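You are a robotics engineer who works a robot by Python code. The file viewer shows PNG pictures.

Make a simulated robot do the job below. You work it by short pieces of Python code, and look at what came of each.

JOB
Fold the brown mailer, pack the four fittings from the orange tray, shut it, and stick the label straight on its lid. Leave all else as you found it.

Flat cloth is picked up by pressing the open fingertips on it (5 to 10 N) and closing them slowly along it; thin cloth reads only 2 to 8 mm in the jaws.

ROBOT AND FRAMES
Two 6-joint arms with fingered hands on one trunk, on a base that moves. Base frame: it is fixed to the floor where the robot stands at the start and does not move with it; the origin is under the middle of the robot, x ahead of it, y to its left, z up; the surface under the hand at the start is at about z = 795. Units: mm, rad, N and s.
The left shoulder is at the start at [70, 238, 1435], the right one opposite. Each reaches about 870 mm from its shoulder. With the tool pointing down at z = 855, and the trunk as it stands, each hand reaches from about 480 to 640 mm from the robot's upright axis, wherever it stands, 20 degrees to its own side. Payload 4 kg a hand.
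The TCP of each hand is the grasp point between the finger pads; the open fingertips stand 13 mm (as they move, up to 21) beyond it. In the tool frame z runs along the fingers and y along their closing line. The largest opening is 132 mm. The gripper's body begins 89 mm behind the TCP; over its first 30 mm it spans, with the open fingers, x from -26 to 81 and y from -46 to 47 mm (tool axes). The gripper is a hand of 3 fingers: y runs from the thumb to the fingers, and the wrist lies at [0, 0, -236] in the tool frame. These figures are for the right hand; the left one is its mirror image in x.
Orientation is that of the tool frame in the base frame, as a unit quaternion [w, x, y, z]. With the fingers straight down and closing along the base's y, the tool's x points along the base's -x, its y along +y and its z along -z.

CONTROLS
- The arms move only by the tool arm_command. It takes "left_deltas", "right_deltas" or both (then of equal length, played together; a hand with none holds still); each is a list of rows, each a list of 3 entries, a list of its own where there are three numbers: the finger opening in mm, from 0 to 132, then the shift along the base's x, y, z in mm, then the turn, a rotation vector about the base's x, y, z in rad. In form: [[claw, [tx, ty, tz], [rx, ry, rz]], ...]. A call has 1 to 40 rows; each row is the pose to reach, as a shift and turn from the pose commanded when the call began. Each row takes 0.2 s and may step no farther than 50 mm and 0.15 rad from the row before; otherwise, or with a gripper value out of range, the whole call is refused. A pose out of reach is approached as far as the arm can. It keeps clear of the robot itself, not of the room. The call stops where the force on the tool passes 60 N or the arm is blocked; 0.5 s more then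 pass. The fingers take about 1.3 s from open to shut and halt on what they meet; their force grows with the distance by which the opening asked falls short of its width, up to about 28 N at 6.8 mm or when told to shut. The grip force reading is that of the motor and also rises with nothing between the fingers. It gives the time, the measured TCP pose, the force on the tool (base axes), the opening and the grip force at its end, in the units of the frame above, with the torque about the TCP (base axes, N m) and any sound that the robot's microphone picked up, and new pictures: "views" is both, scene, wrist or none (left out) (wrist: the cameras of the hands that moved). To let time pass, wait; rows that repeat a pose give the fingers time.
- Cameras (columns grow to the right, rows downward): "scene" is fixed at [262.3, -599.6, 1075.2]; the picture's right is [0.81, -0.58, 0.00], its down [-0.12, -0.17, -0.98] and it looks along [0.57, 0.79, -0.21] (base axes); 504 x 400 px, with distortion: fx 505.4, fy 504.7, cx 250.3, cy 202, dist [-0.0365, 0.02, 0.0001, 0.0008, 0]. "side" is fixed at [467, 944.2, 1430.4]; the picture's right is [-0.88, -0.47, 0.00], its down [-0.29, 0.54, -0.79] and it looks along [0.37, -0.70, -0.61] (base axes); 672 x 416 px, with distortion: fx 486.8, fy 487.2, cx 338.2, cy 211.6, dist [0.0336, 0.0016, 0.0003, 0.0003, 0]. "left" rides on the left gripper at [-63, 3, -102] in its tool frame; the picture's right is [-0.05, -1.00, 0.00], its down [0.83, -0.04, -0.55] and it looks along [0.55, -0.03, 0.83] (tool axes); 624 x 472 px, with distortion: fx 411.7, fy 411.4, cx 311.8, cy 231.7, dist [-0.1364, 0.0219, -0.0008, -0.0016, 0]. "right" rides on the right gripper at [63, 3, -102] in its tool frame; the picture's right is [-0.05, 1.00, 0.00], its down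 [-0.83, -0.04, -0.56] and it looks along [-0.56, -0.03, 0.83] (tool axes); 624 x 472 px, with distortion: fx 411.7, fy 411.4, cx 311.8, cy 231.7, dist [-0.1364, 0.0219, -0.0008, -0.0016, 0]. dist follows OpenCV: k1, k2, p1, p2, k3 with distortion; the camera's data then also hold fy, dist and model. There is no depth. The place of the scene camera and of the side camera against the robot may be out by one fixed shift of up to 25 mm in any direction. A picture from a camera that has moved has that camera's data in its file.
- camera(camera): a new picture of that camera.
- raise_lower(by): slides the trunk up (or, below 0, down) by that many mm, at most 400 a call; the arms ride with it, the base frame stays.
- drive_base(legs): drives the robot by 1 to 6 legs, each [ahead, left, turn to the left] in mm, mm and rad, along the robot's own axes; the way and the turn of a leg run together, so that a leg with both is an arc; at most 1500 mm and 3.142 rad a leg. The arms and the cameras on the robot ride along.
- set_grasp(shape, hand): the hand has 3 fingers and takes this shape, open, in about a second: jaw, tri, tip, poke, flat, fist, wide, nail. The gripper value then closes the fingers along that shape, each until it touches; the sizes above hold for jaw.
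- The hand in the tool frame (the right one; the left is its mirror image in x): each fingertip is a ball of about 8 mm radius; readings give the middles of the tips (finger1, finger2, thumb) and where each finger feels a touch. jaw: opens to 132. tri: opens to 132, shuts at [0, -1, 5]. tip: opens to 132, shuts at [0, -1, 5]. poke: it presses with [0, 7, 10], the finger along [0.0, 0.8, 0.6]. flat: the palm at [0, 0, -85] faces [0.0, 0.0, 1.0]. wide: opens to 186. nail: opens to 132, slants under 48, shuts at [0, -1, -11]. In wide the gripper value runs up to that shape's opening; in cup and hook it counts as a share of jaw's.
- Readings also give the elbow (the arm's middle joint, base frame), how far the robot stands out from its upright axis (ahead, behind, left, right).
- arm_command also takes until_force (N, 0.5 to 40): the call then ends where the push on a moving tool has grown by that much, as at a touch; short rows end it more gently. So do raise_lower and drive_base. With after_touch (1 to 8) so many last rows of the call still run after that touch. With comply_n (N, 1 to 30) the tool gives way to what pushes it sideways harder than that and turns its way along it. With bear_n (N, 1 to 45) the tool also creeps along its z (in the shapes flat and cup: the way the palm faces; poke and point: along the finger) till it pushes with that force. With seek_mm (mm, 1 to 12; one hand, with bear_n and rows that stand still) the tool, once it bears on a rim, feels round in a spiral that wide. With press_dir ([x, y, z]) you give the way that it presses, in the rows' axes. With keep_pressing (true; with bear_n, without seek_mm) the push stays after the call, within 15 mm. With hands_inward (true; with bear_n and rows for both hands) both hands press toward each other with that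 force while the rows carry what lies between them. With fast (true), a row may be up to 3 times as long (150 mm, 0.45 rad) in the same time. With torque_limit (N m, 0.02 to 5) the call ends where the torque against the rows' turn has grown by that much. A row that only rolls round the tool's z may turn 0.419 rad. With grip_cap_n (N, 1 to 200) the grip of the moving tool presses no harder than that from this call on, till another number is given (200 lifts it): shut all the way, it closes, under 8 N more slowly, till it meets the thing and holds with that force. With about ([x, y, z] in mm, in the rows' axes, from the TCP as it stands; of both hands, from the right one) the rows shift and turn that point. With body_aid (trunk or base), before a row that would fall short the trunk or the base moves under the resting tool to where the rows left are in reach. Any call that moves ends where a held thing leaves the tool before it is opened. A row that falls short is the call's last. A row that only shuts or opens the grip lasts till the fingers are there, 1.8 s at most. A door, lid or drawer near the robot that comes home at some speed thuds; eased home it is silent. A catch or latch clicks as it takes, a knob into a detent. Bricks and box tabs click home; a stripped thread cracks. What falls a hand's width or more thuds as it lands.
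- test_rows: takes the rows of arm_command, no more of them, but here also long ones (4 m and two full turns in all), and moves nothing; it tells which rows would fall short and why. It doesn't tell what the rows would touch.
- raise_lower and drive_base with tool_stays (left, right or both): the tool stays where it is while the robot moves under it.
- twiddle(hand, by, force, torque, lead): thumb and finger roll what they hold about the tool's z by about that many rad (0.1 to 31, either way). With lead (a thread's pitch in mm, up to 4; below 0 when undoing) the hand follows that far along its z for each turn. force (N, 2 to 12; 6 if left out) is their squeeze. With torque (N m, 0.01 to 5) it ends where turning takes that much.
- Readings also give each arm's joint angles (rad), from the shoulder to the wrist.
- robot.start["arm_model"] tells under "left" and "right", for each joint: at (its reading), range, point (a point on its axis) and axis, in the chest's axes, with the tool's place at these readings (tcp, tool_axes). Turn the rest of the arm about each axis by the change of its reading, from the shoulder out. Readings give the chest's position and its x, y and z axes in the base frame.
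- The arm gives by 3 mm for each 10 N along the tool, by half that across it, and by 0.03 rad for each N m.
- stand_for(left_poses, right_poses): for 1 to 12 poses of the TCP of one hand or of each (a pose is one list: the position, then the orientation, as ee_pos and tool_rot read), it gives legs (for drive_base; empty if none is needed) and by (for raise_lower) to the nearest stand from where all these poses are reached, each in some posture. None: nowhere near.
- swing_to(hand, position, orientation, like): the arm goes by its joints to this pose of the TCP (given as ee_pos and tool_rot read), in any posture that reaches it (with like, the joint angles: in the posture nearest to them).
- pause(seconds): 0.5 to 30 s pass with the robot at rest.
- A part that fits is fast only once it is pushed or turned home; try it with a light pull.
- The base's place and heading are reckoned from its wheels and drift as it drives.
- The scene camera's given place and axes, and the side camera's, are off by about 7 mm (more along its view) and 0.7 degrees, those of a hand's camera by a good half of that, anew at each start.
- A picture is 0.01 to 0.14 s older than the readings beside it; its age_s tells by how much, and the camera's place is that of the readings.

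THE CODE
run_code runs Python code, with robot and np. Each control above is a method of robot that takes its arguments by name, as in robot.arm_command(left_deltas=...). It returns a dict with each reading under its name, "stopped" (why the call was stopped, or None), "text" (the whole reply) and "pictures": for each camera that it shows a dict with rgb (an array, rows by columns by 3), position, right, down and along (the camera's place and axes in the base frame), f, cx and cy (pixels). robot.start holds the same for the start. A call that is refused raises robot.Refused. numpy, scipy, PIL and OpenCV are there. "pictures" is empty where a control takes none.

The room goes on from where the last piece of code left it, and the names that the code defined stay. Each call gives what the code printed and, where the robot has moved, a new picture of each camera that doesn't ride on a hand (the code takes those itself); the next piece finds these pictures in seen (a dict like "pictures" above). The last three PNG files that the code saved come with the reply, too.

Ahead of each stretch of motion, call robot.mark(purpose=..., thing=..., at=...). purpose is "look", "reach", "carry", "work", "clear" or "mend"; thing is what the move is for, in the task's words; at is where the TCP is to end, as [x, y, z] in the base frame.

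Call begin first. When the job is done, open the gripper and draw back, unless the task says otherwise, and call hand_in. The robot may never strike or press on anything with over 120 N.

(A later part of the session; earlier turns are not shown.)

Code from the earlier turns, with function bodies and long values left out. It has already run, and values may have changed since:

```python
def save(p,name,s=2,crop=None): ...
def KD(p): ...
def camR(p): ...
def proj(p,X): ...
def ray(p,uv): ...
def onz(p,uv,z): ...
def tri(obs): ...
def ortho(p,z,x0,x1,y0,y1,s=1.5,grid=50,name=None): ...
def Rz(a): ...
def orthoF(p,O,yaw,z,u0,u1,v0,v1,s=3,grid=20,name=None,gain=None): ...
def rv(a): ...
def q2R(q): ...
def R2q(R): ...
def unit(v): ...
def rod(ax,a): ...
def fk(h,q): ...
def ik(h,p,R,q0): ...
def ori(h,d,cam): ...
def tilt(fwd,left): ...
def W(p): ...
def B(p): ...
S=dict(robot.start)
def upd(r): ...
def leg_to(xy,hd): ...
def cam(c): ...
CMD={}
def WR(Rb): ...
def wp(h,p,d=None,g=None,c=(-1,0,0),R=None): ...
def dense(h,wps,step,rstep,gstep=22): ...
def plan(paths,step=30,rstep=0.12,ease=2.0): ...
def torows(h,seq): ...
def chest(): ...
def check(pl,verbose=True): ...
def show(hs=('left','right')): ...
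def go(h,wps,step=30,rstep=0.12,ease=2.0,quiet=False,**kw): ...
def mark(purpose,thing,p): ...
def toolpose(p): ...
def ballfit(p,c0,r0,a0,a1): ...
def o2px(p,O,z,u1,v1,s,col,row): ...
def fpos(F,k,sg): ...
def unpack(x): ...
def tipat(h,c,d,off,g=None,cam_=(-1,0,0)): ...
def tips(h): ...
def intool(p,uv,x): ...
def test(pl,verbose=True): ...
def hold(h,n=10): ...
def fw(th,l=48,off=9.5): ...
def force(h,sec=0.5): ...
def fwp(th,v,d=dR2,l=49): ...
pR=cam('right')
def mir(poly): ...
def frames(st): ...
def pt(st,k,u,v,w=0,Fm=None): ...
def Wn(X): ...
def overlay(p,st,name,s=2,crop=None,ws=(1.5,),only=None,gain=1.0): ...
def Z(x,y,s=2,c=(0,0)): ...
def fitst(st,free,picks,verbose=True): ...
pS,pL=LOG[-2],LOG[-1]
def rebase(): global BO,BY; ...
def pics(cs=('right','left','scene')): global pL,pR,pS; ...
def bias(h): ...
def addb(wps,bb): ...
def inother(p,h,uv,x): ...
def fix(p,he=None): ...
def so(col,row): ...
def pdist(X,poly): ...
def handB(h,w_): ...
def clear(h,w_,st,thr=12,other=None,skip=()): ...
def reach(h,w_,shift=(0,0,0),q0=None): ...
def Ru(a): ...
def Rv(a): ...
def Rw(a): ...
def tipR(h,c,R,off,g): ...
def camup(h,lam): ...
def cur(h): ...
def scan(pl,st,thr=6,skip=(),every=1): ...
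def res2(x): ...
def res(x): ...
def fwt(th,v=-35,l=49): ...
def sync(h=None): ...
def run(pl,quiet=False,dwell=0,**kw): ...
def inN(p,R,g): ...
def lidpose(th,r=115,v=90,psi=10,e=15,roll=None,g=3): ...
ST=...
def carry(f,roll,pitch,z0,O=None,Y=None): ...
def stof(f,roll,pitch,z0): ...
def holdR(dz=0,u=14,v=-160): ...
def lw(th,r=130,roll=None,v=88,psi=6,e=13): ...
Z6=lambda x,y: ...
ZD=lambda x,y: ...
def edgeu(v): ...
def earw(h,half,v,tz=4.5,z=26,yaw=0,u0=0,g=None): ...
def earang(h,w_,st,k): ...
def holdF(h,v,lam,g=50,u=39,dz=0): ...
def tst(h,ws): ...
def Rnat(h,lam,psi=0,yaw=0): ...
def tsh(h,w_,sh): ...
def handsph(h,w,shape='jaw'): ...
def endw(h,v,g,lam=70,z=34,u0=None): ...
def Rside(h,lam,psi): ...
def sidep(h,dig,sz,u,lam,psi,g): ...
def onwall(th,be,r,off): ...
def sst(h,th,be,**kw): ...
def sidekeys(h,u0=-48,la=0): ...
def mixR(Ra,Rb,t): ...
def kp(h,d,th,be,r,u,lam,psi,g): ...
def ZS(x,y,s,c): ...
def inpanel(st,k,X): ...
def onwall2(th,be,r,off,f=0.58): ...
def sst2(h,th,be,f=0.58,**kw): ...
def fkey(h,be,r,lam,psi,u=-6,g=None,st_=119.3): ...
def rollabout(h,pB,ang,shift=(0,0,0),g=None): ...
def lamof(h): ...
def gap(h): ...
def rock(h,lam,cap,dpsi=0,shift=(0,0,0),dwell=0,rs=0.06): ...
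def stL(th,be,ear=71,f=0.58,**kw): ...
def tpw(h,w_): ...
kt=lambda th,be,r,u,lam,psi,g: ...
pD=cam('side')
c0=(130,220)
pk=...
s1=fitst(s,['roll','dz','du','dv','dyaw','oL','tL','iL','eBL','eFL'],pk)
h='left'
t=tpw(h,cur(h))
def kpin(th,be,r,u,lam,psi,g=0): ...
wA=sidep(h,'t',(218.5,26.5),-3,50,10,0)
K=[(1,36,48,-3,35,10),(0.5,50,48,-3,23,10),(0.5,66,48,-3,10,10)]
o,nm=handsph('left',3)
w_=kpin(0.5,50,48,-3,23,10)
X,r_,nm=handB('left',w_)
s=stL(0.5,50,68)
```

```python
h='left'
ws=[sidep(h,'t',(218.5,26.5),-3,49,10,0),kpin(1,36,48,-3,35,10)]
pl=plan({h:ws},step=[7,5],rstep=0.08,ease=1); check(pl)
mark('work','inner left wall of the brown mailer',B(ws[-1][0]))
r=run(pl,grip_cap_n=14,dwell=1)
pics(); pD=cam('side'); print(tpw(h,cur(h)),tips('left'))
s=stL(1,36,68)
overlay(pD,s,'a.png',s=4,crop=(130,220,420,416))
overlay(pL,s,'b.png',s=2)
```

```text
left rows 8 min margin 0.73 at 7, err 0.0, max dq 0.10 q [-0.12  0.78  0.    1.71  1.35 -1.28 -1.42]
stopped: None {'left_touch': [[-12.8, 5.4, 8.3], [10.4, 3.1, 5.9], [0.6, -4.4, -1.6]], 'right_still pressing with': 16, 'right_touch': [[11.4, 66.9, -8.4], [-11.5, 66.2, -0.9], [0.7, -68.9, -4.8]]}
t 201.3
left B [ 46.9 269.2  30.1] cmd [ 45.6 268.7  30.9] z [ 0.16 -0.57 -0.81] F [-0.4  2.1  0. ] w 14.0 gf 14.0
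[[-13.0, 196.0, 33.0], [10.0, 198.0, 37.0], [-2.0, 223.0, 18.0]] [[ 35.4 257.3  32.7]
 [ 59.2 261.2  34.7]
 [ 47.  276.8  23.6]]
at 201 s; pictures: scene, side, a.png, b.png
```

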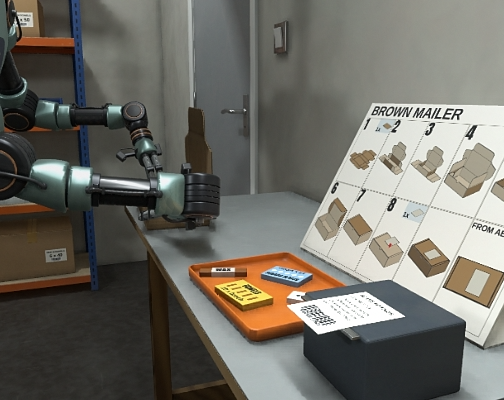

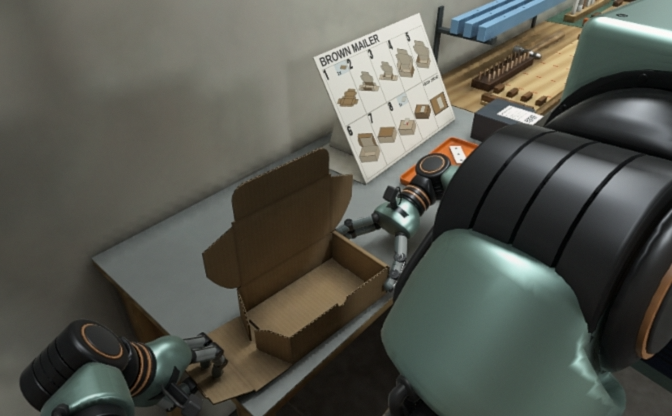

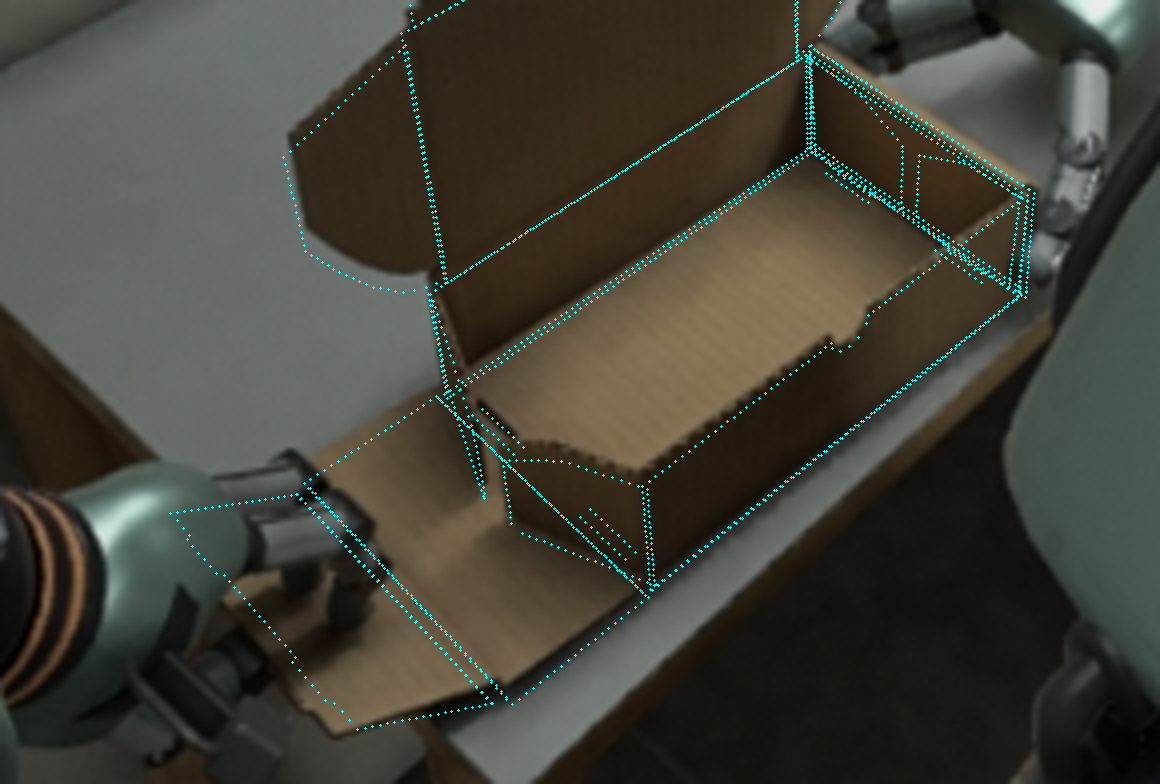

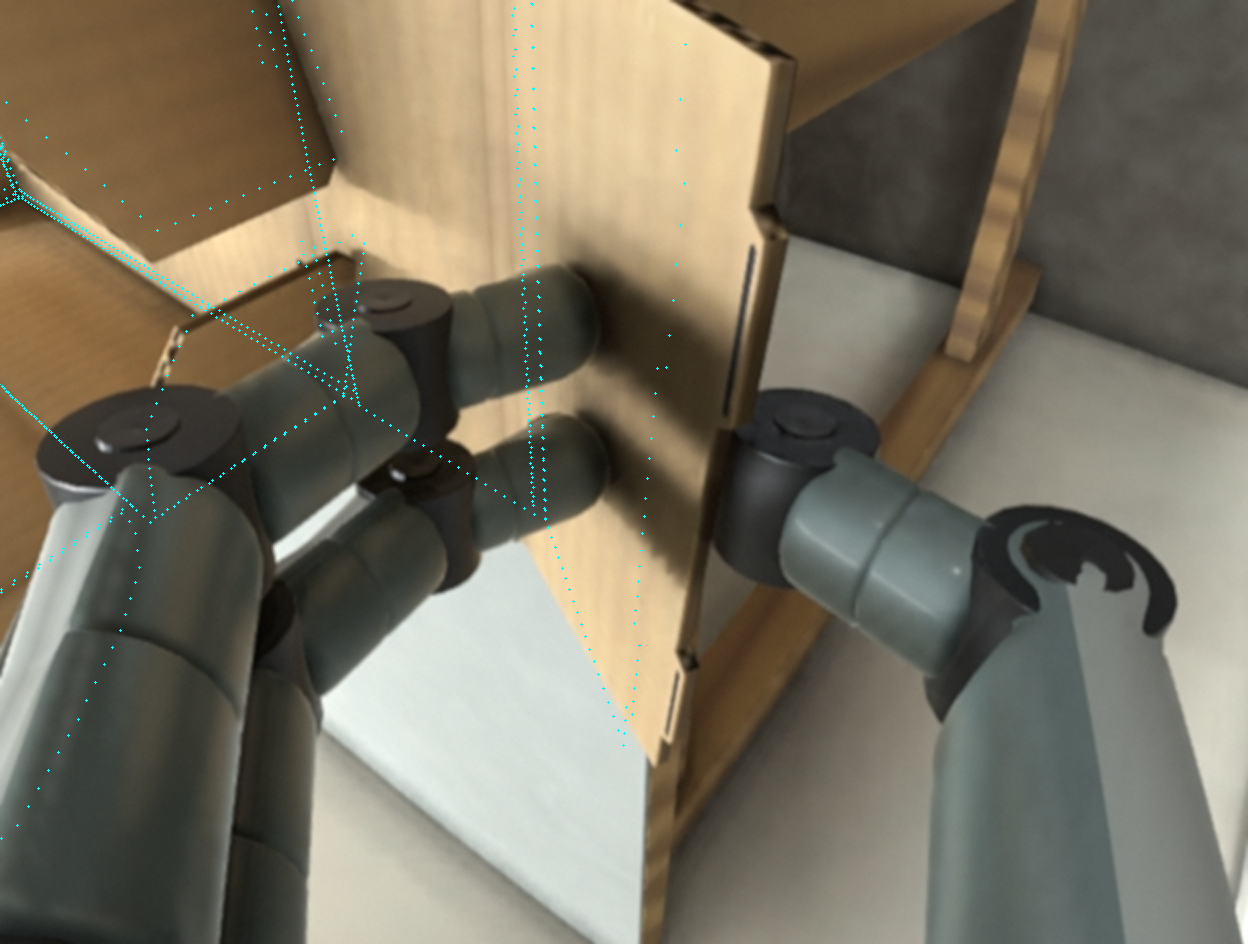

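```python
pk=[(pD,'F',(-128.8,105.5,0),ZS(643,470,4,c0)),(pD,'iL',(-60.6,239,0),ZS(337,736,4,c0)),(pD,'oL',(-67.7,172.2,0),ZS(500,686,4,c0)),
(pD,'wL',(232.8,150.8,0),ZS(289,134,4,c0)),(pD,'wL',(186,150.8,0),ZS(305,227,4,c0)),(pD,'oR',(-67.7,-172.2,0),ZS(1034,187,4,c0)),
(pL,'iL',(60.6,239,1.5),Z(660,765)),(pL,'iL',(-47,239,1.5),Z(752,206)),(pL,'iL',(-60.6,239,1.5),Z(772,58)),
(pL,'eBL',(111.4,167.3,-1.5),Z(180,333)),(pL,'eFL',(-111.4,167.3,-1.5),Z(152,262))]
s=dict(ST); s.update(roll=1,dz=2,tL=15,iL=10)
s1=fitst(s,['roll','dz','du','dv','dyaw','oL','tL','iL','eBL','eFL'],pk)
for t in tips('left'): print(inpanel(s1,'iL',t))
overlay(pL,s1,'b.png',s=2)
```

```text
{'roll': 2.2, 'dz': -2.8, 'du': 51.5, 'dv': 57.2, 'dyaw': -0.8, 'oL': 3.9, 'tL': 23.0, 'iL': -5.0, 'eBL': 72.8, 'eFL': 70.1} res [-0.7  0.8 -0.9  1.3  0.6 -0.2 -0.5 -0.2 -0.2  0.7 -1.6  1.4  1.5 -0.8
 -0.8  1.5  0.  -0.4 -0.5  0.5 -0.1 -1.2]
[-18.7 207.3   8.9]
[  5. 212.   9.]
[ -7.4 221.5  -7.4]
at 201 s; pictures: b.png
```

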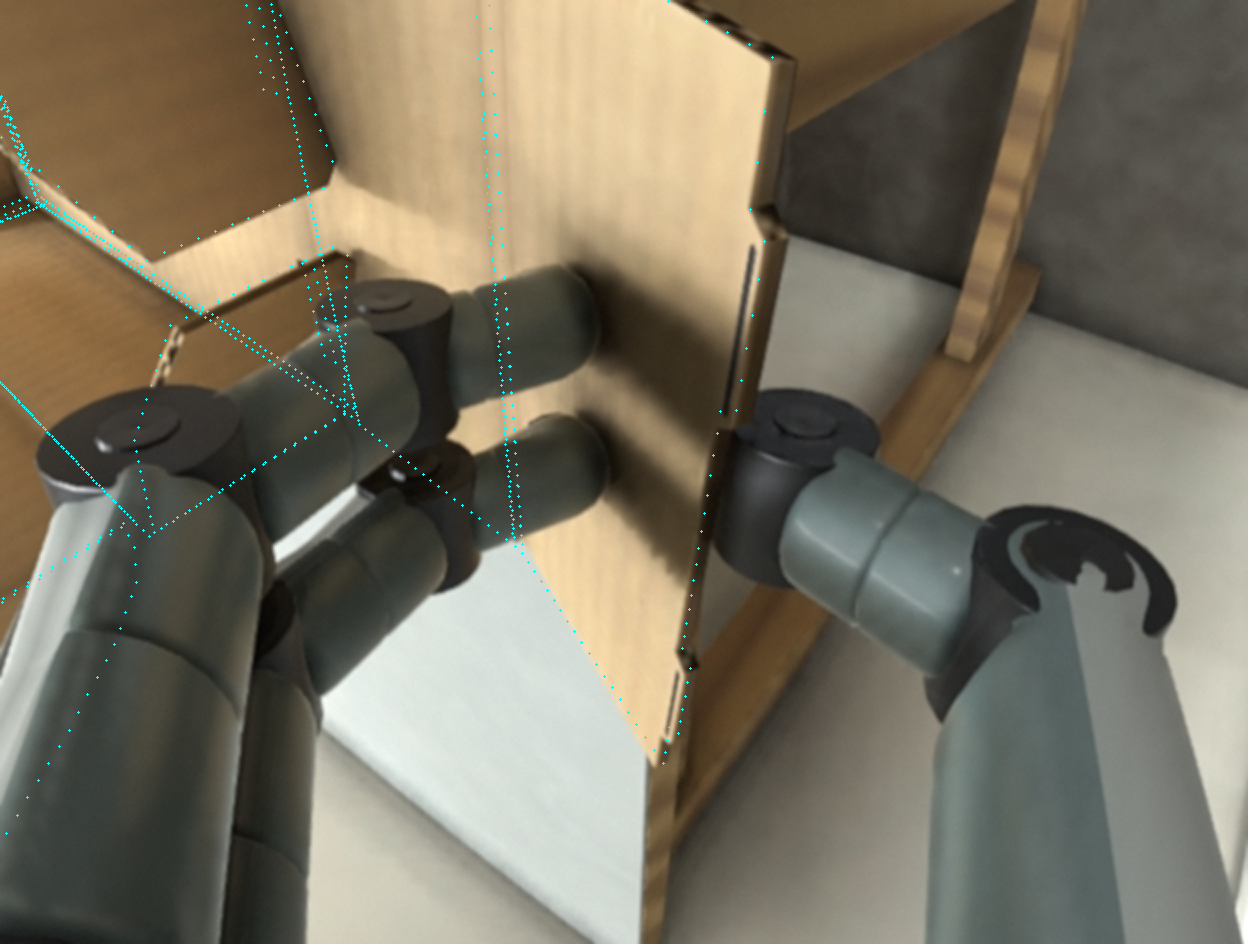

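```python
h='left'
def pinc(a,r,lam,psi,u=-0.5,knee=(174,2.5),g=0):
    c=np.array(knee)+r*np.array([np.cos(np.radians(a)),np.sin(np.radians(a))])
    return tipR('left',Rw(ST['dyaw'])@np.array([u,c[0],c[1]])+[ST['du'],ST['dv'],0],Rside('left',lam,psi),(0,0,4.2),g)
c=B(CMD[h][0]+CMD[h][1]@[0,0,4.2]); print(Rw(ST['dyaw']).T@(c-[ST['du'],ST['dv'],0]))
ws=[pinc(45,43,24,10,-2),pinc(57,42.5,14,10,-2),pinc(70,42,6,10,-2)]
pl=plan({h:ws},step=6,rstep=0.09,ease=1); check(pl)
mark('work','inner left wall of the brown mailer',B(ws[-1][0]))
r=run(pl,grip_cap_n=18)
pics(); pD=cam('side'); print(tpw(h,cur(h)),tips('left'))
s=stL(1,68,68)
overlay(pD,s,'a.png',s=4,crop=(130,220,420,416))
overlay(pL,s,'b.png',s=2)
```

```text
[ -1.61297441 209.20703546  26.56823181]
left rows 7 min margin 0.23 at 6, err 0.0, max dq 0.16 q [ 0.01  0.39  0.    1.99  0.48 -1.77 -1.29]
stopped: None {'left_touch': [[-12.0, 3.5, 5.2], [10.9, 2.0, 4.7], [0.1, -2.6, -0.5]], 'right_still pressing with': 16, 'right_touch': [[12.4, 66.1, -8.0], [-11.3, 66.0, -2.0], [0.3, -69.1, -5.3]]}
t 203.1
left B [ 44.6 245.9  46.7] cmd [ 46.2 246.   46.1] z [ 0.17 -0.11 -0.98] F [0.2 2.2 0.1] w 9.2 gf 18.4
[[-15.0, 175.0, 41.0], [8.0, 176.0, 46.0], [-4.0, 202.0, 42.0]] [[ 33.6 236.4  41.2]
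 [ 57.  238.5  46.4]
 [ 45.  253.4  45.2]]
at 203 s; pictures: scene, side, a.png, b.png
```

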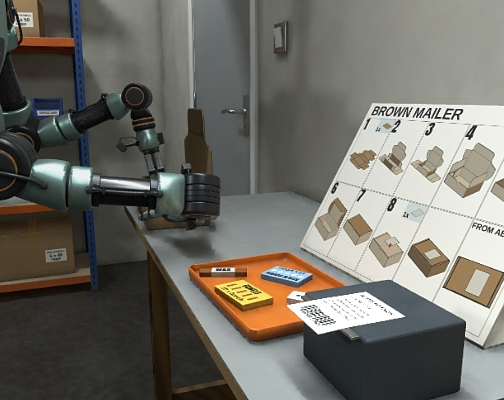

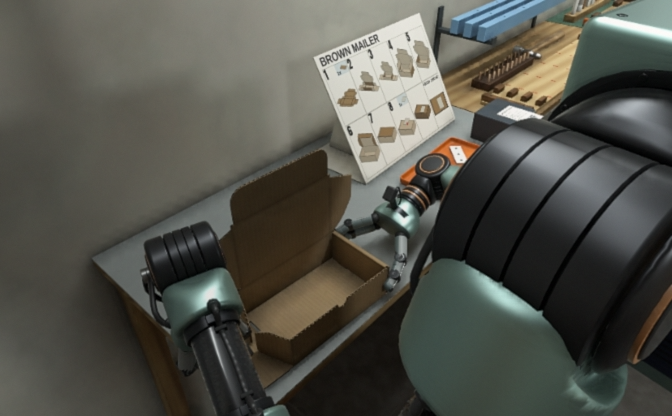

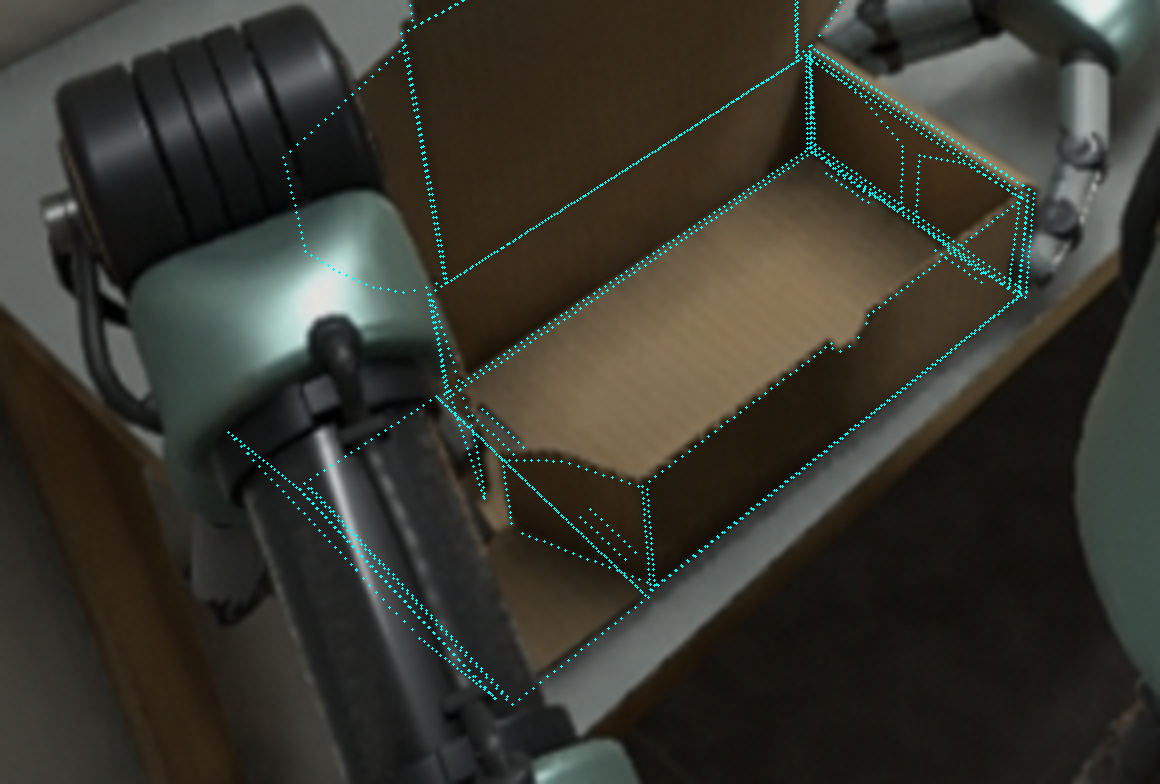

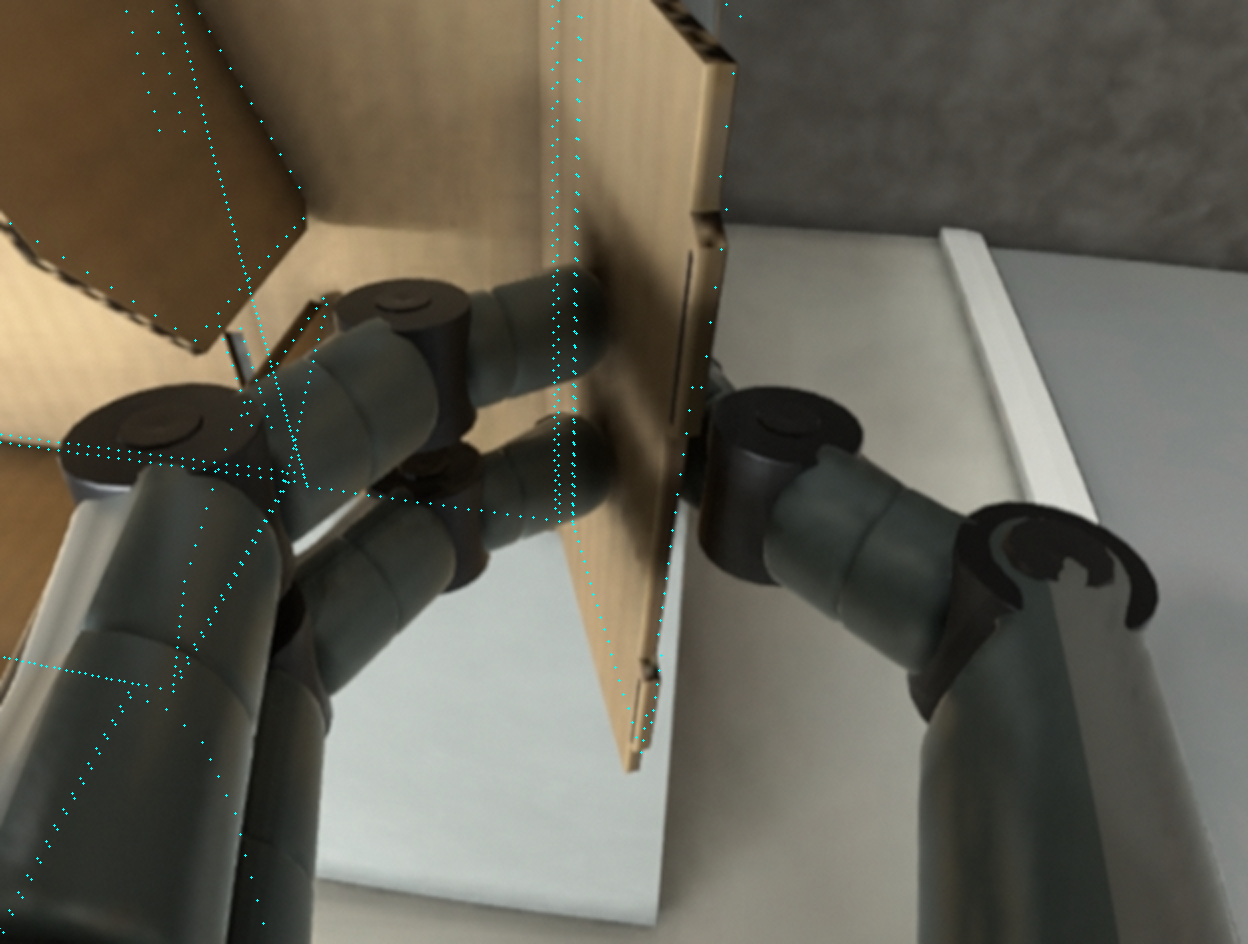

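```python
save(pL,'a.png',5,crop=(70,80,230,220))
pk=[(pD,'F',(-128.8,105.5,0),ZS(641,478,4,c0)),(pD,'oR',(-67.7,-172.2,0),ZS(1034,187,4,c0)),
(pL,'iL',(60.6,239,1.5),Z(627,771)),(pL,'iL',(-47,239,1.5),Z(692,213)),(pL,'iL',(-60.6,239,1.5),Z(706,62)),
(pL,'eFL',(-111.4,167.3,0),Z(200,352)),(pL,'eFL',(-73,167.3,-1.5),Z(305,226)),(pL,'eFL',((-69,110,-1.5),(-69,160,-1.5)),Z(192,2)),
(pL,'oL',((-60,172.2,1.5),(60,172.2,1.5)),Z(541,40)),(pL,'oL',((-60,172.2,1.5),(60,172.2,1.5)),Z(541,240))]
s=stL(1,68,68); s.update(roll=0.7,dz=1.3)
s1=fitst(s,['du','dv','dyaw','oL','tL','iL','eFL'],pk)
overlay(pL,s1,'b.png',s=2)
for k,sg in (('eFL',-1),('eBL',1)): print(k,pt(s1,k,sg*111.4,167.3).round(1))
```

```text
{'du': 47.7, 'dv': 55.0, 'dyaw': -1.2, 'oL': 0.7, 'tL': 34.3, 'iL': 33.7, 'eFL': 64.6} res [ 1.1 -0.5  0.7 -0.3 -1.  -0.  -0.5  0.8  1.2 -2.1 -0.4  1.7  5.9  0.1
 -0.4 -0.4  0.5]
eFL [ 38.9 186.7  50.2]
eBL [ 59.4 182.9  49.1]
at 203 s; pictures: a.png, b.png
```

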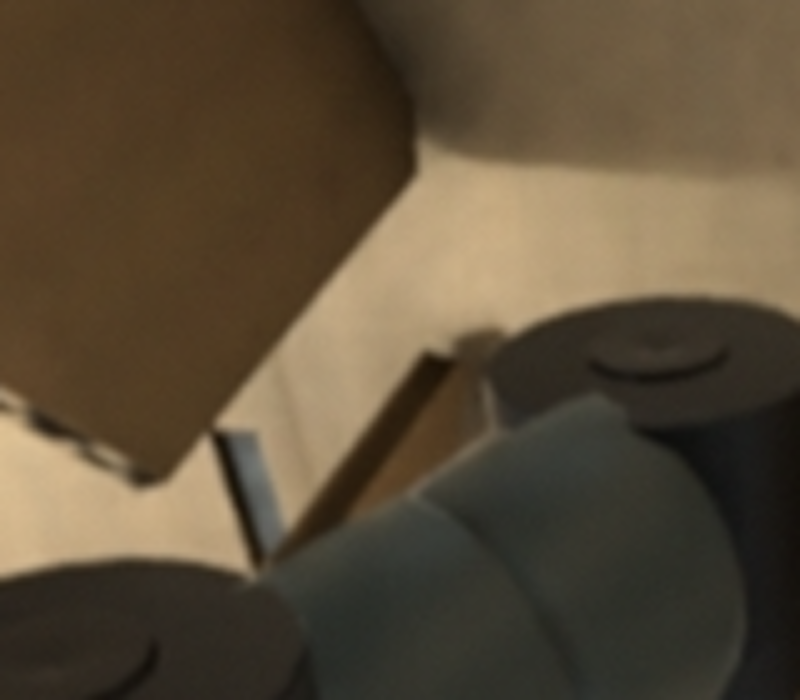

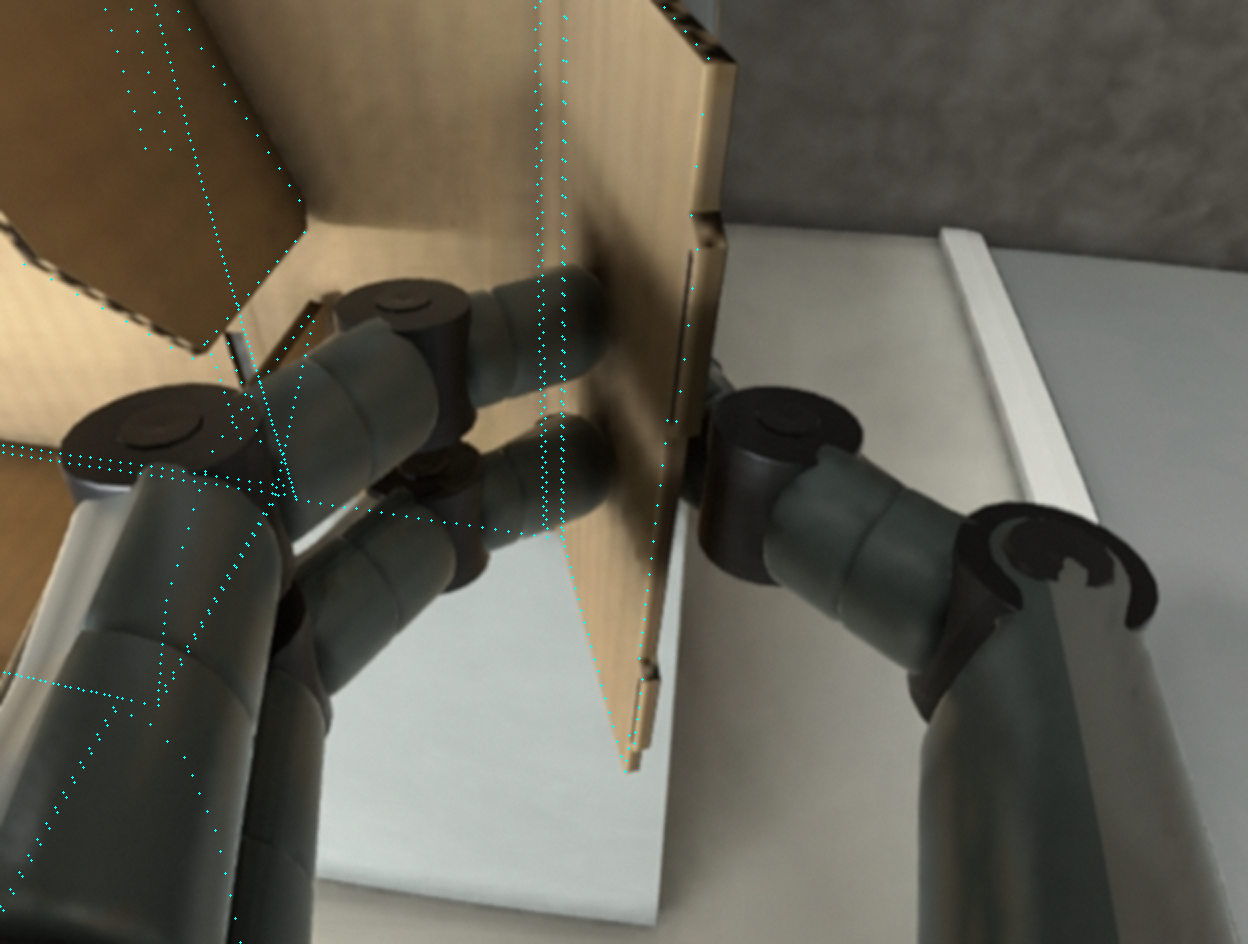

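```python
h='left'
ST.update(du=47.2,dv=55.3,dyaw=-1.2,eFL=65,eBL=68)
def two(T_,F_,psi,u=0,h='left'):
    T_=np.array(T_,float);F_=np.array(F_,float); D=np.linalg.norm(F_-T_); lam=np.degrees(np.arctan2(F_[1]-T_[1],T_[0]-F_[0]))
    return sidep(h,'t',T_,u,lam,psi,D-17.2)
th_=lambda th,be,r:onwall2(th,be,r,10.3,0.55)
KH=[((200,38),(163,43),9,(0.5,64,66)),((196,20),(141,35),8,(0,63,66)),(th_(0,90,16.5),(114,34),8,(0,90,90)),(th_(10,93,16.5),(113.5,34),9,(10,93,90)),(th_(20,95,16.5),(113.5,35),11,(20,95,90)),(th_(28,97,16.5),(113.5,38),13,(28,97,90))]
q=None
for T_,F_,psi,(a,b,e) in KH:
    w_=two(T_,F_,psi); q,er,m=reach(h,w_,q0=q)
    print(np.round(T_),F_,'g',round(w_[2]),tpw(h,w_),q,m,tst(h,[w_])[:80],clear(h,w_,stL(a,b,e,0.55),6))
```

```text
[200  38] (163, 43) g 20 [[-12.0, 162.0, 40.0], [12.0, 163.0, 44.0], [-0.0, 200.0, 38.0]] [0.03, 0.37, 0.0, 1.96, 0.5, -1.78, -1.3] 0.22 ok {'iL': (-6, 'th_1')}
[196  20] (141, 35) g 40 [[-12.0, 140.0, 33.0], [12.0, 141.0, 36.0], [-0.0, 196.0, 20.0]] [0.02, 0.41, 0.0, 1.9, 0.67, -1.69, -1.28] 0.32 ok {'eBL': (-2, 'f2_0'), 'eFL': (-5, 'f1_0'), 'iL': (-3, 'th_1')}
[187.  16.] (114, 34) g 58 [[-12.0, 113.0, 32.0], [12.0, 114.0, 35.0], [-0.0, 187.0, 16.0]] [0.03, 0.31, 0.0, 1.91, 0.54, -1.74, -1.31] 0.27 ok {'eBL': (-4, 'f2_0'), 'eFL': (-7, 'f1_1'), 'tL': (4, 'th_0tip'), 'iL': (-1, 'th_0tip')}
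[182.  30.] (113.5, 34) g 52 [[-12.0, 113.0, 31.0], [12.0, 113.0, 35.0], [-0.0, 182.0, 30.0]] [0.05, 0.13, 0.0, 1.96, 0.18, -1.85, -1.42] 0.16 ok {'eBL': (-7, 'f2_0'), 'eFL': (-10, 'f1_1'), 'tL': (4, 'th_0tip'), 'iL': (-1, 'th_0tip')}
[176.  43.] (113.5, 35) g 45 [[-12.0, 114.0, 32.0], [12.0, 113.0, 36.0], [0.0, 176.0, 43.0]] [0.04, -0.07, 0.0, 1.99, -0.22, -1.84, -1.58] 0.16 ok {'eBL': (-8, 'f2_0'), 'eFL': (-8, 'f1_0'), 'tL': (4, 'th_0tip'), 'iL': (-1, 'th_0tip')}
[169.  52.] (113.5, 38) g 40 [[-11.0, 114.0, 34.0], [12.0, 113.0, 40.0], [-0.0, 169.0, 52.0]] [0.02, -0.22, 0.0, 2.0, -0.48, -1.76, -1.69] 0.18 left hand would fall short: row 1 (row 1: the arm would meet the robot's body; s {'eBL': (-8, 'f2_0'), 'eFL': (-8, 'f1_0'), 'tL': (4, 'th_0tip'), 'iL': (-1, 'th_0tip')}
at 203 s; pictures: scene, side
```

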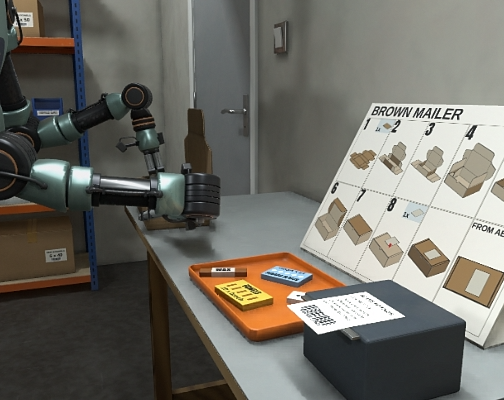

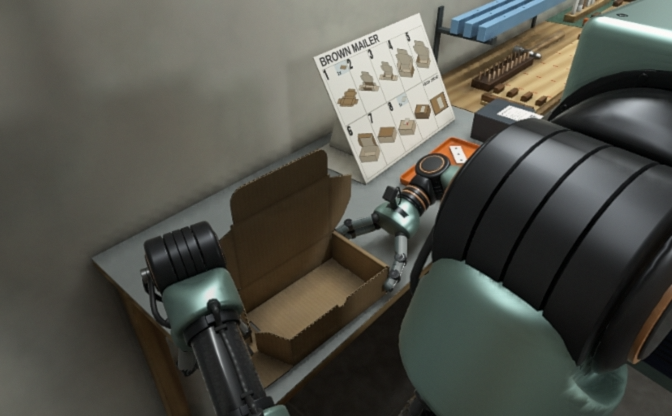

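```python
KH=[((202,37),(166,43),9,(0.5,60,66)),((197,20),(146,36),8,(0,60,66)),(th_(0,90,16.5),(119.5,36),7,(0,90,90)),(th_(10,93,16.5),(120,36),8,(10,93,90)),(th_(19,95,16.5),(120,38),9,(19,95,90)),(th_(27,97,16.5),(119,43),10,(27,97,90))]
q=None
for T_,F_,psi,(a,b,e) in KH:
    w_=two(T_,F_,psi); q,er,m=reach(h,w_,q0=q); s=stL(a,b,e,0.55)
    print(np.round(T_),F_,'g',round(w_[2]),q[1],q[5],tst(h,[w_])[:80],earang(h,w_,s,'eFL'),earang(h,w_,s,'eBL'),{k:v for k,v in clear(h,w_,s,6).items() if k[0]!='e'})
```

```text
[202  37] (166, 43) g 19 0.41 -1.75 ok None None {'iL': (-7, 'th_1')}
[197  20] (146, 36) g 36 0.46 -1.65 ok (np.float64(65.0), 'f1_0', 63, 49) (np.float64(62.0), 'f2_0', 67, 47) {'iL': (-3, 'th_1')}
[187.  16.] (119.5, 36) g 53 0.36 -1.72 ok (np.float64(91.0), 'f1_1', 53, 54) (np.float64(87.0), 'f2_0', 57, 52) {'tL': (4, 'th_0tip'), 'iL': (-1, 'th_0tip')}
[182.  30.] (120, 36) g 45 0.18 -1.85 ok (np.float64(97.0), 'f1_1', 52, 52) (np.float64(92.0), 'f2_0', 56, 52) {'tL': (4, 'th_0tip'), 'iL': (-1, 'th_0tip')}
[176.  42.] (120, 38) g 39 0.01 -1.89 ok (np.float64(102.0), 'f1_1', 51, 52) (np.float64(96.0), 'f2_1', 57, 57) {'tL': (4, 'th_0tip'), 'iL': (-1, 'th_0tip')}
[169.  51.] (119, 43) g 34 -0.1 -1.88 ok (np.float64(104.0), 'f1_1', 51, 55) (np.float64(94.0), 'f2_0', 57, 56) {'tL': (4, 'th_0tip'), 'iL': (-1, 'th_0tip')}
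at 203 s; pictures: scene, side
```

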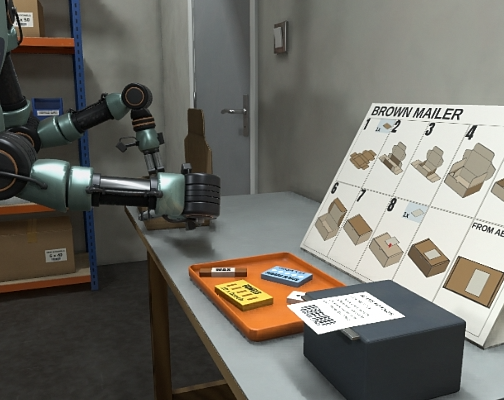

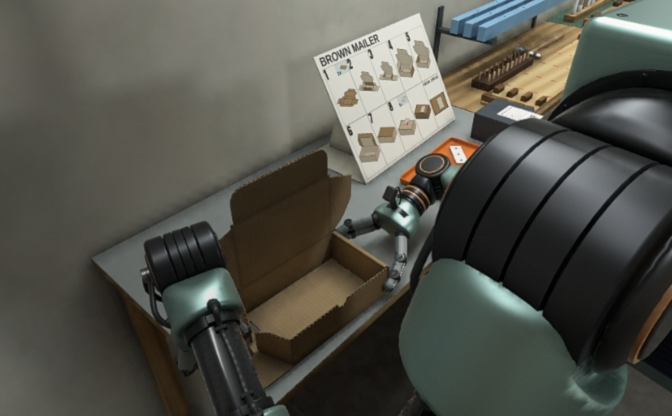

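```python
ws=[two((202,37),(166,43),9,1),two((197,20),(146,36),7.5,1),two(th_(0,89,16.5),(117.5,36),6.5,1.5)]
pl=plan({h:ws},step=[7,8,7],rstep=0.08,ease=1); check(pl)
mark('work','left ears of the brown mailer',B(ws[-1][0]))
r=run(pl,grip_cap_n=18)
pics(); pD=cam('side'); print(tpw(h,cur(h)),tips('left'))
s=stL(0,89,90,0.55)
overlay(pD,s,'a.png',s=4,crop=(130,220,420,416))
overlay(pL,s,'b.png',s=2)
```

```text
left rows 8 min margin 0.24 at 0, err 0.0, max dq 0.08 q [ 0.05  0.35  0.    1.88  0.62 -1.73 -1.3 ]
stopped: None {'left_touch': [None, [13.7, 51.8, -5.6], [-1.7, -49.3, -48.3]], 'right_still pressing with': 16, 'right_touch': [[11.8, 67.1, -7.9], [-11.9, 66.4, -2.3], [0.0, -69.1, -5.1]]}
t 205.2
left B [ 53.1 206.8  30. ] cmd [ 51.5 207.8  29.8] z [ 0.11 -0.28 -0.96] F [-0.6  2.5  0.6] w 60.9 gf 5.1
[[-9.0, 113.0, 35.0], [15.0, 113.0, 37.0], [3.0, 189.0, 16.0]] [[ 41.2 172.9  32.7]
 [ 64.  172.3  36.4]
 [ 54.5 249.2  15. ]]
at 206 s; pictures: scene, side, a.png, b.png
```

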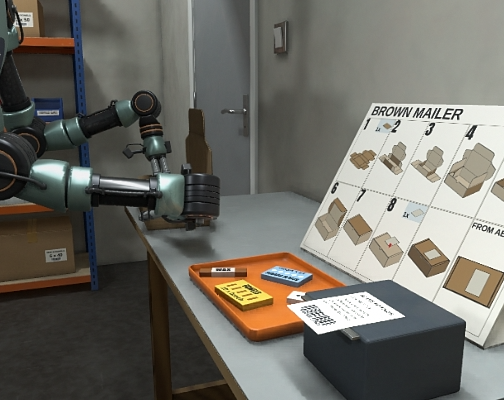

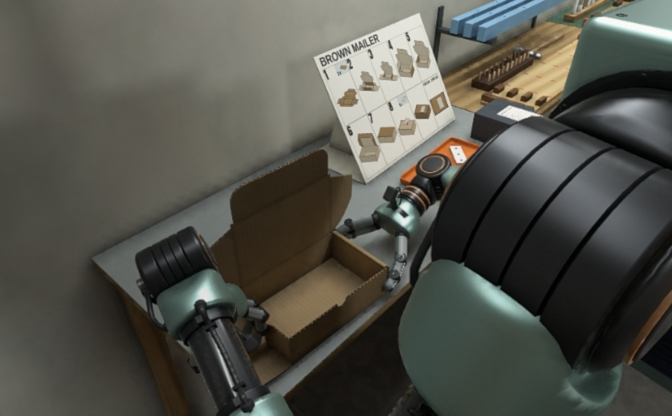

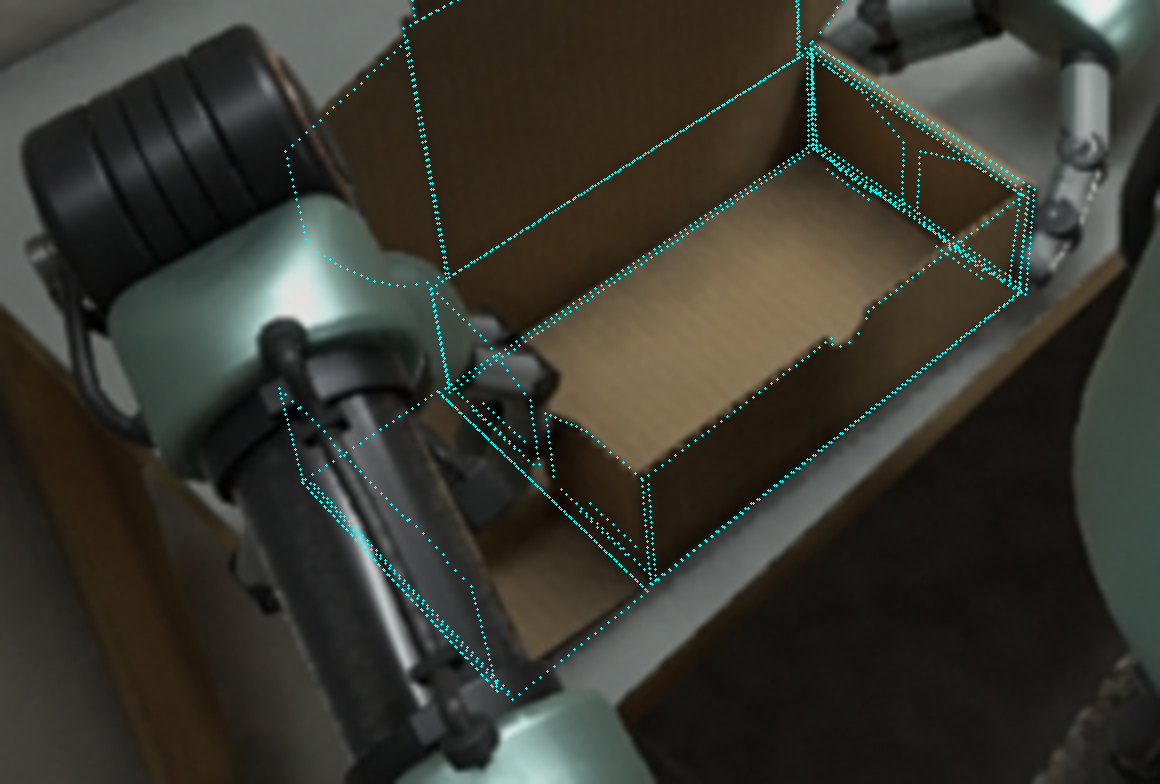

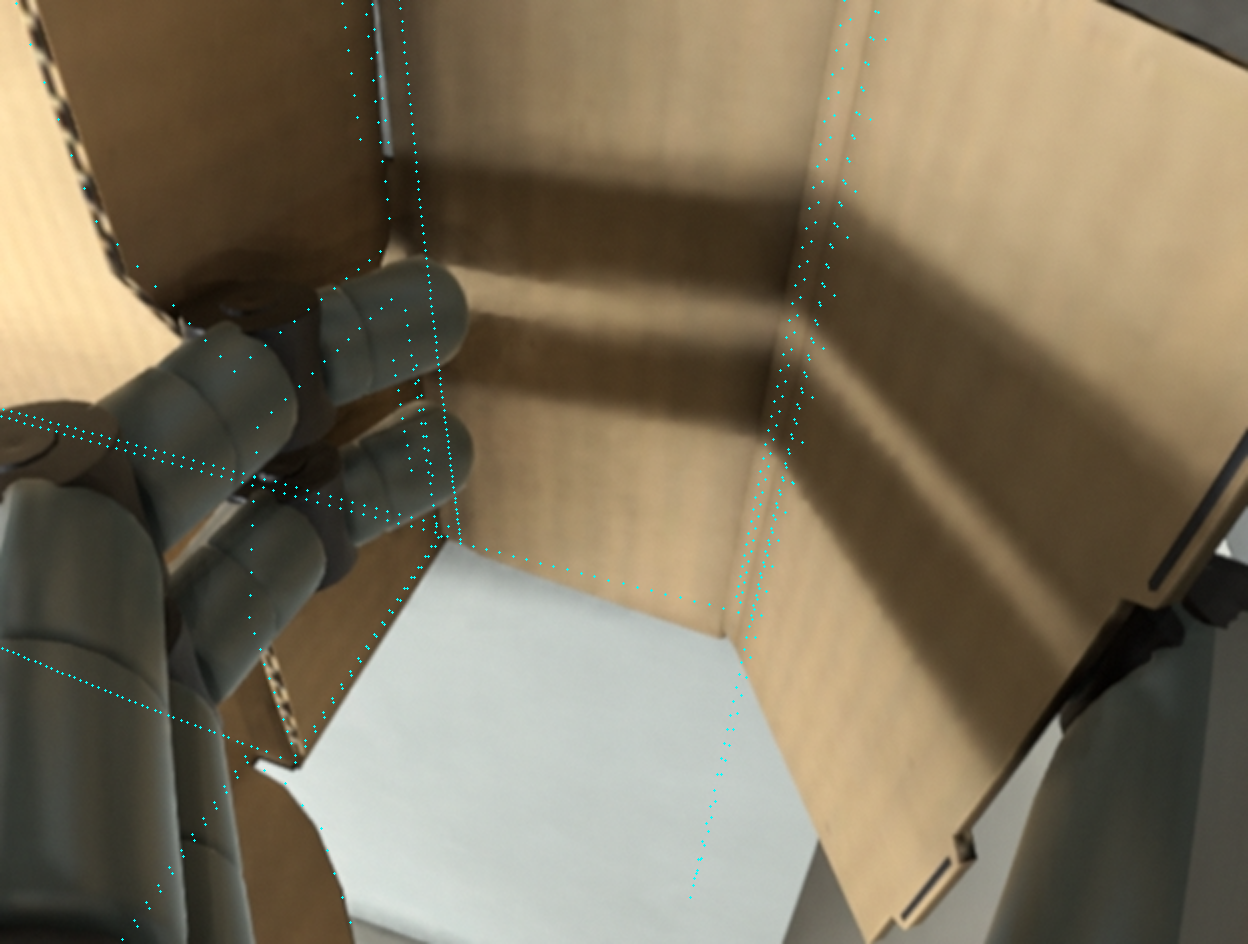

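```python
pk=[(pD,'F',(-128.8,105.5,0),ZS(641,476,4,c0)),(pD,'oR',(-67.7,-172.2,0),ZS(1034,187,4,c0)),
(pL,'iL',(60.6,239,1.5),Z(868,940)),(pL,'iL',(47,239,1.5),Z(893,918)),(pL,'iL',(-23,239,1.5),Z(1122,602)),(pL,'iL',(23,239,1.5),Z(952,833)),
(pL,'oL',(67.7,172.2,1.5),Z(722,636)),(pL,'oL',(67.7,109,1.5),Z(450,543)),(pL,'Bk',(128.8,105.5,0),Z(298,765)),
(pL,'oL',((-60,172.2,1.5),(60,172.2,1.5)),Z(835,10)),(pL,'eFL',(-124.5,141,0),Z(116,270))]
s=stL(5,50,90); s.update(roll=0.3,dz=0.6)
s1=fitst(s,['du','dv','dyaw','oL','tL','iL','eFL'],pk)
overlay(pL,s1,'b.png',s=2)
print(CMD['left'][2]); print(pL['S']['left_grip_width'],S['left_grip_width'],S['left_fingertips'])
r=robot.camera(camera='left'); print([k for k in r])
print(inpanel(s1,'iL',tips('left')[2]))
```

```text
{'du': 50.9, 'dv': 53.6, 'dyaw': -1.7, 'oL': 3.6, 'tL': 54.9, 'iL': -1.4, 'eFL': 86.6} res [-0.6 -1.2 -0.2 -1.1  0.1  1.1  0.3 -4.1  0.3 -8.3 -1.3  1.4 -1.8  3.9
  0.4  7.5 -5.   7.8  1.4  0.1 -0.5]
55.07183261406985
60.9 60.9 [[-11.7, 33.7, 5.5], [11.3, 34.6, 4.6], [-0.1, -44.9, 2.8]]
['stopped', 'text', 'taken', 'pictures']
[ -2.2 191.7 -15.7]
at 207 s; pictures: b.png
```

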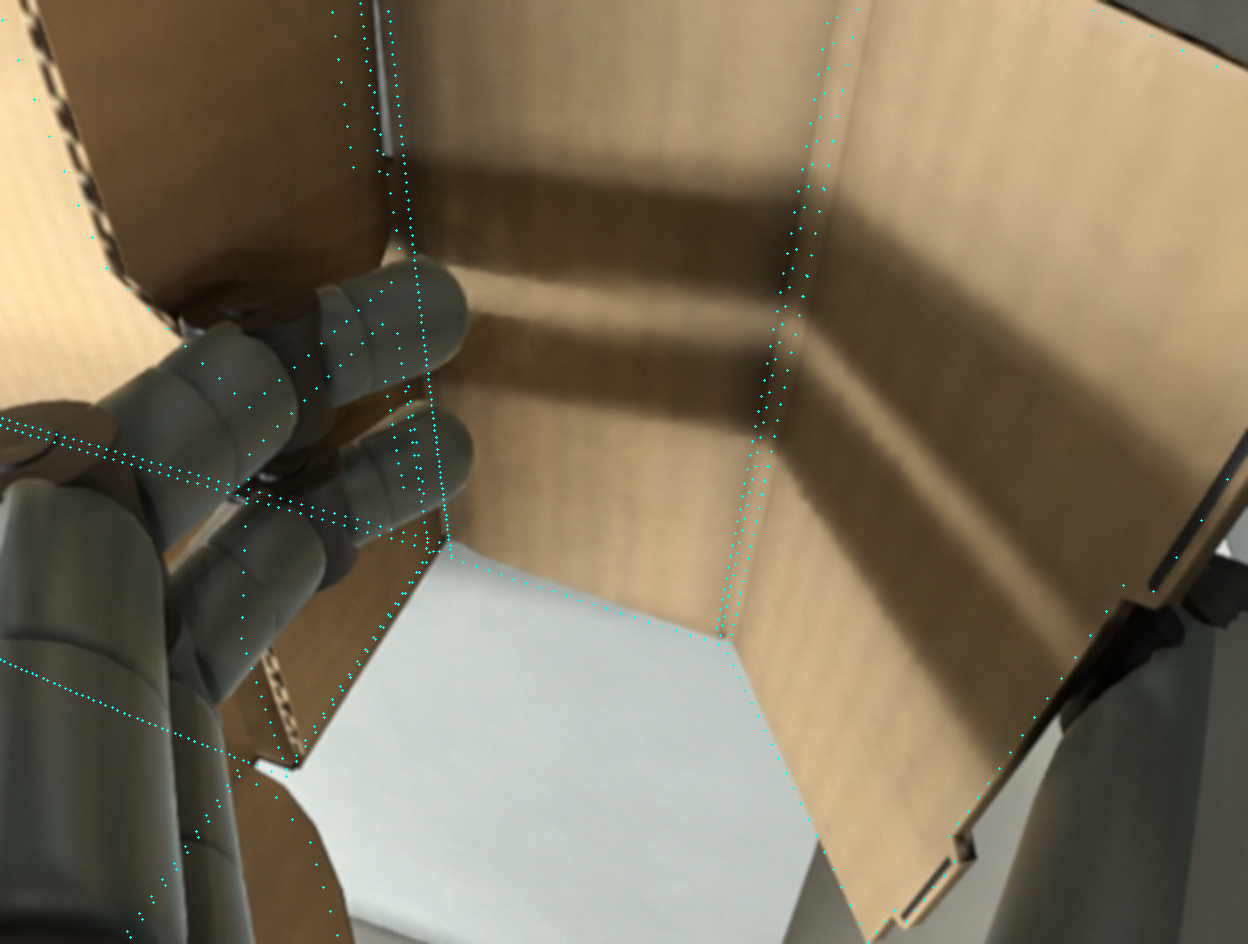

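```python
ST.update(du=48.5,dv=54.5,dyaw=-1.4)
ws=[two((182,29),(119.5,35),8,1),two((175,42),(121,37),9,1),two((167,52),(120,42),10,1)]
pl=plan({h:ws},step=6,rstep=0.07,ease=1); check(pl)
mark('work','left side wall of the brown mailer',B(ws[-1][0]))
r=run(pl,dwell=1)
pics(); pD=cam('side'); print(tpw(h,cur(h)),tips('left'))
s=stL(25,70,95,0.55)
overlay(pD,s,'a.png',s=4,crop=(130,220,420,416))
overlay(pL,s,'b.png',s=2)
```

```text
left rows 9 min margin 0.12 at 5, err 0.0, max dq 0.14 q [ 0.07 -0.17  0.    1.97 -0.4  -1.85 -1.66]
stopped: None {'left_touch': [[-17.2, 50.1, -17.6], None, [0.1, -18.3, 1.8]], 'right_still pressing with': 16, 'right_touch': [[11.9, 67.1, -8.0], [-11.0, 66.3, -1.4], [-0.2, -68.7, -5.0]]}
t 209.1
left B [ 50.5 197.8  51. ] cmd [ 52.3 196.5  50.4] z [ 0.17  0.21 -0.96] F [-0.3  2.5 -0.4] w 32.6 gf 0.1
[[-12.0, 121.0, 39.0], [11.0, 120.0, 43.0], [-1.0, 169.0, 53.0]] [[ 38.9 175.5  37.8]
 [ 63.1 174.4  42.5]
 [ 51.3 223.7  52.6]]
at 209 s; pictures: scene, side, a.png, b.png
```

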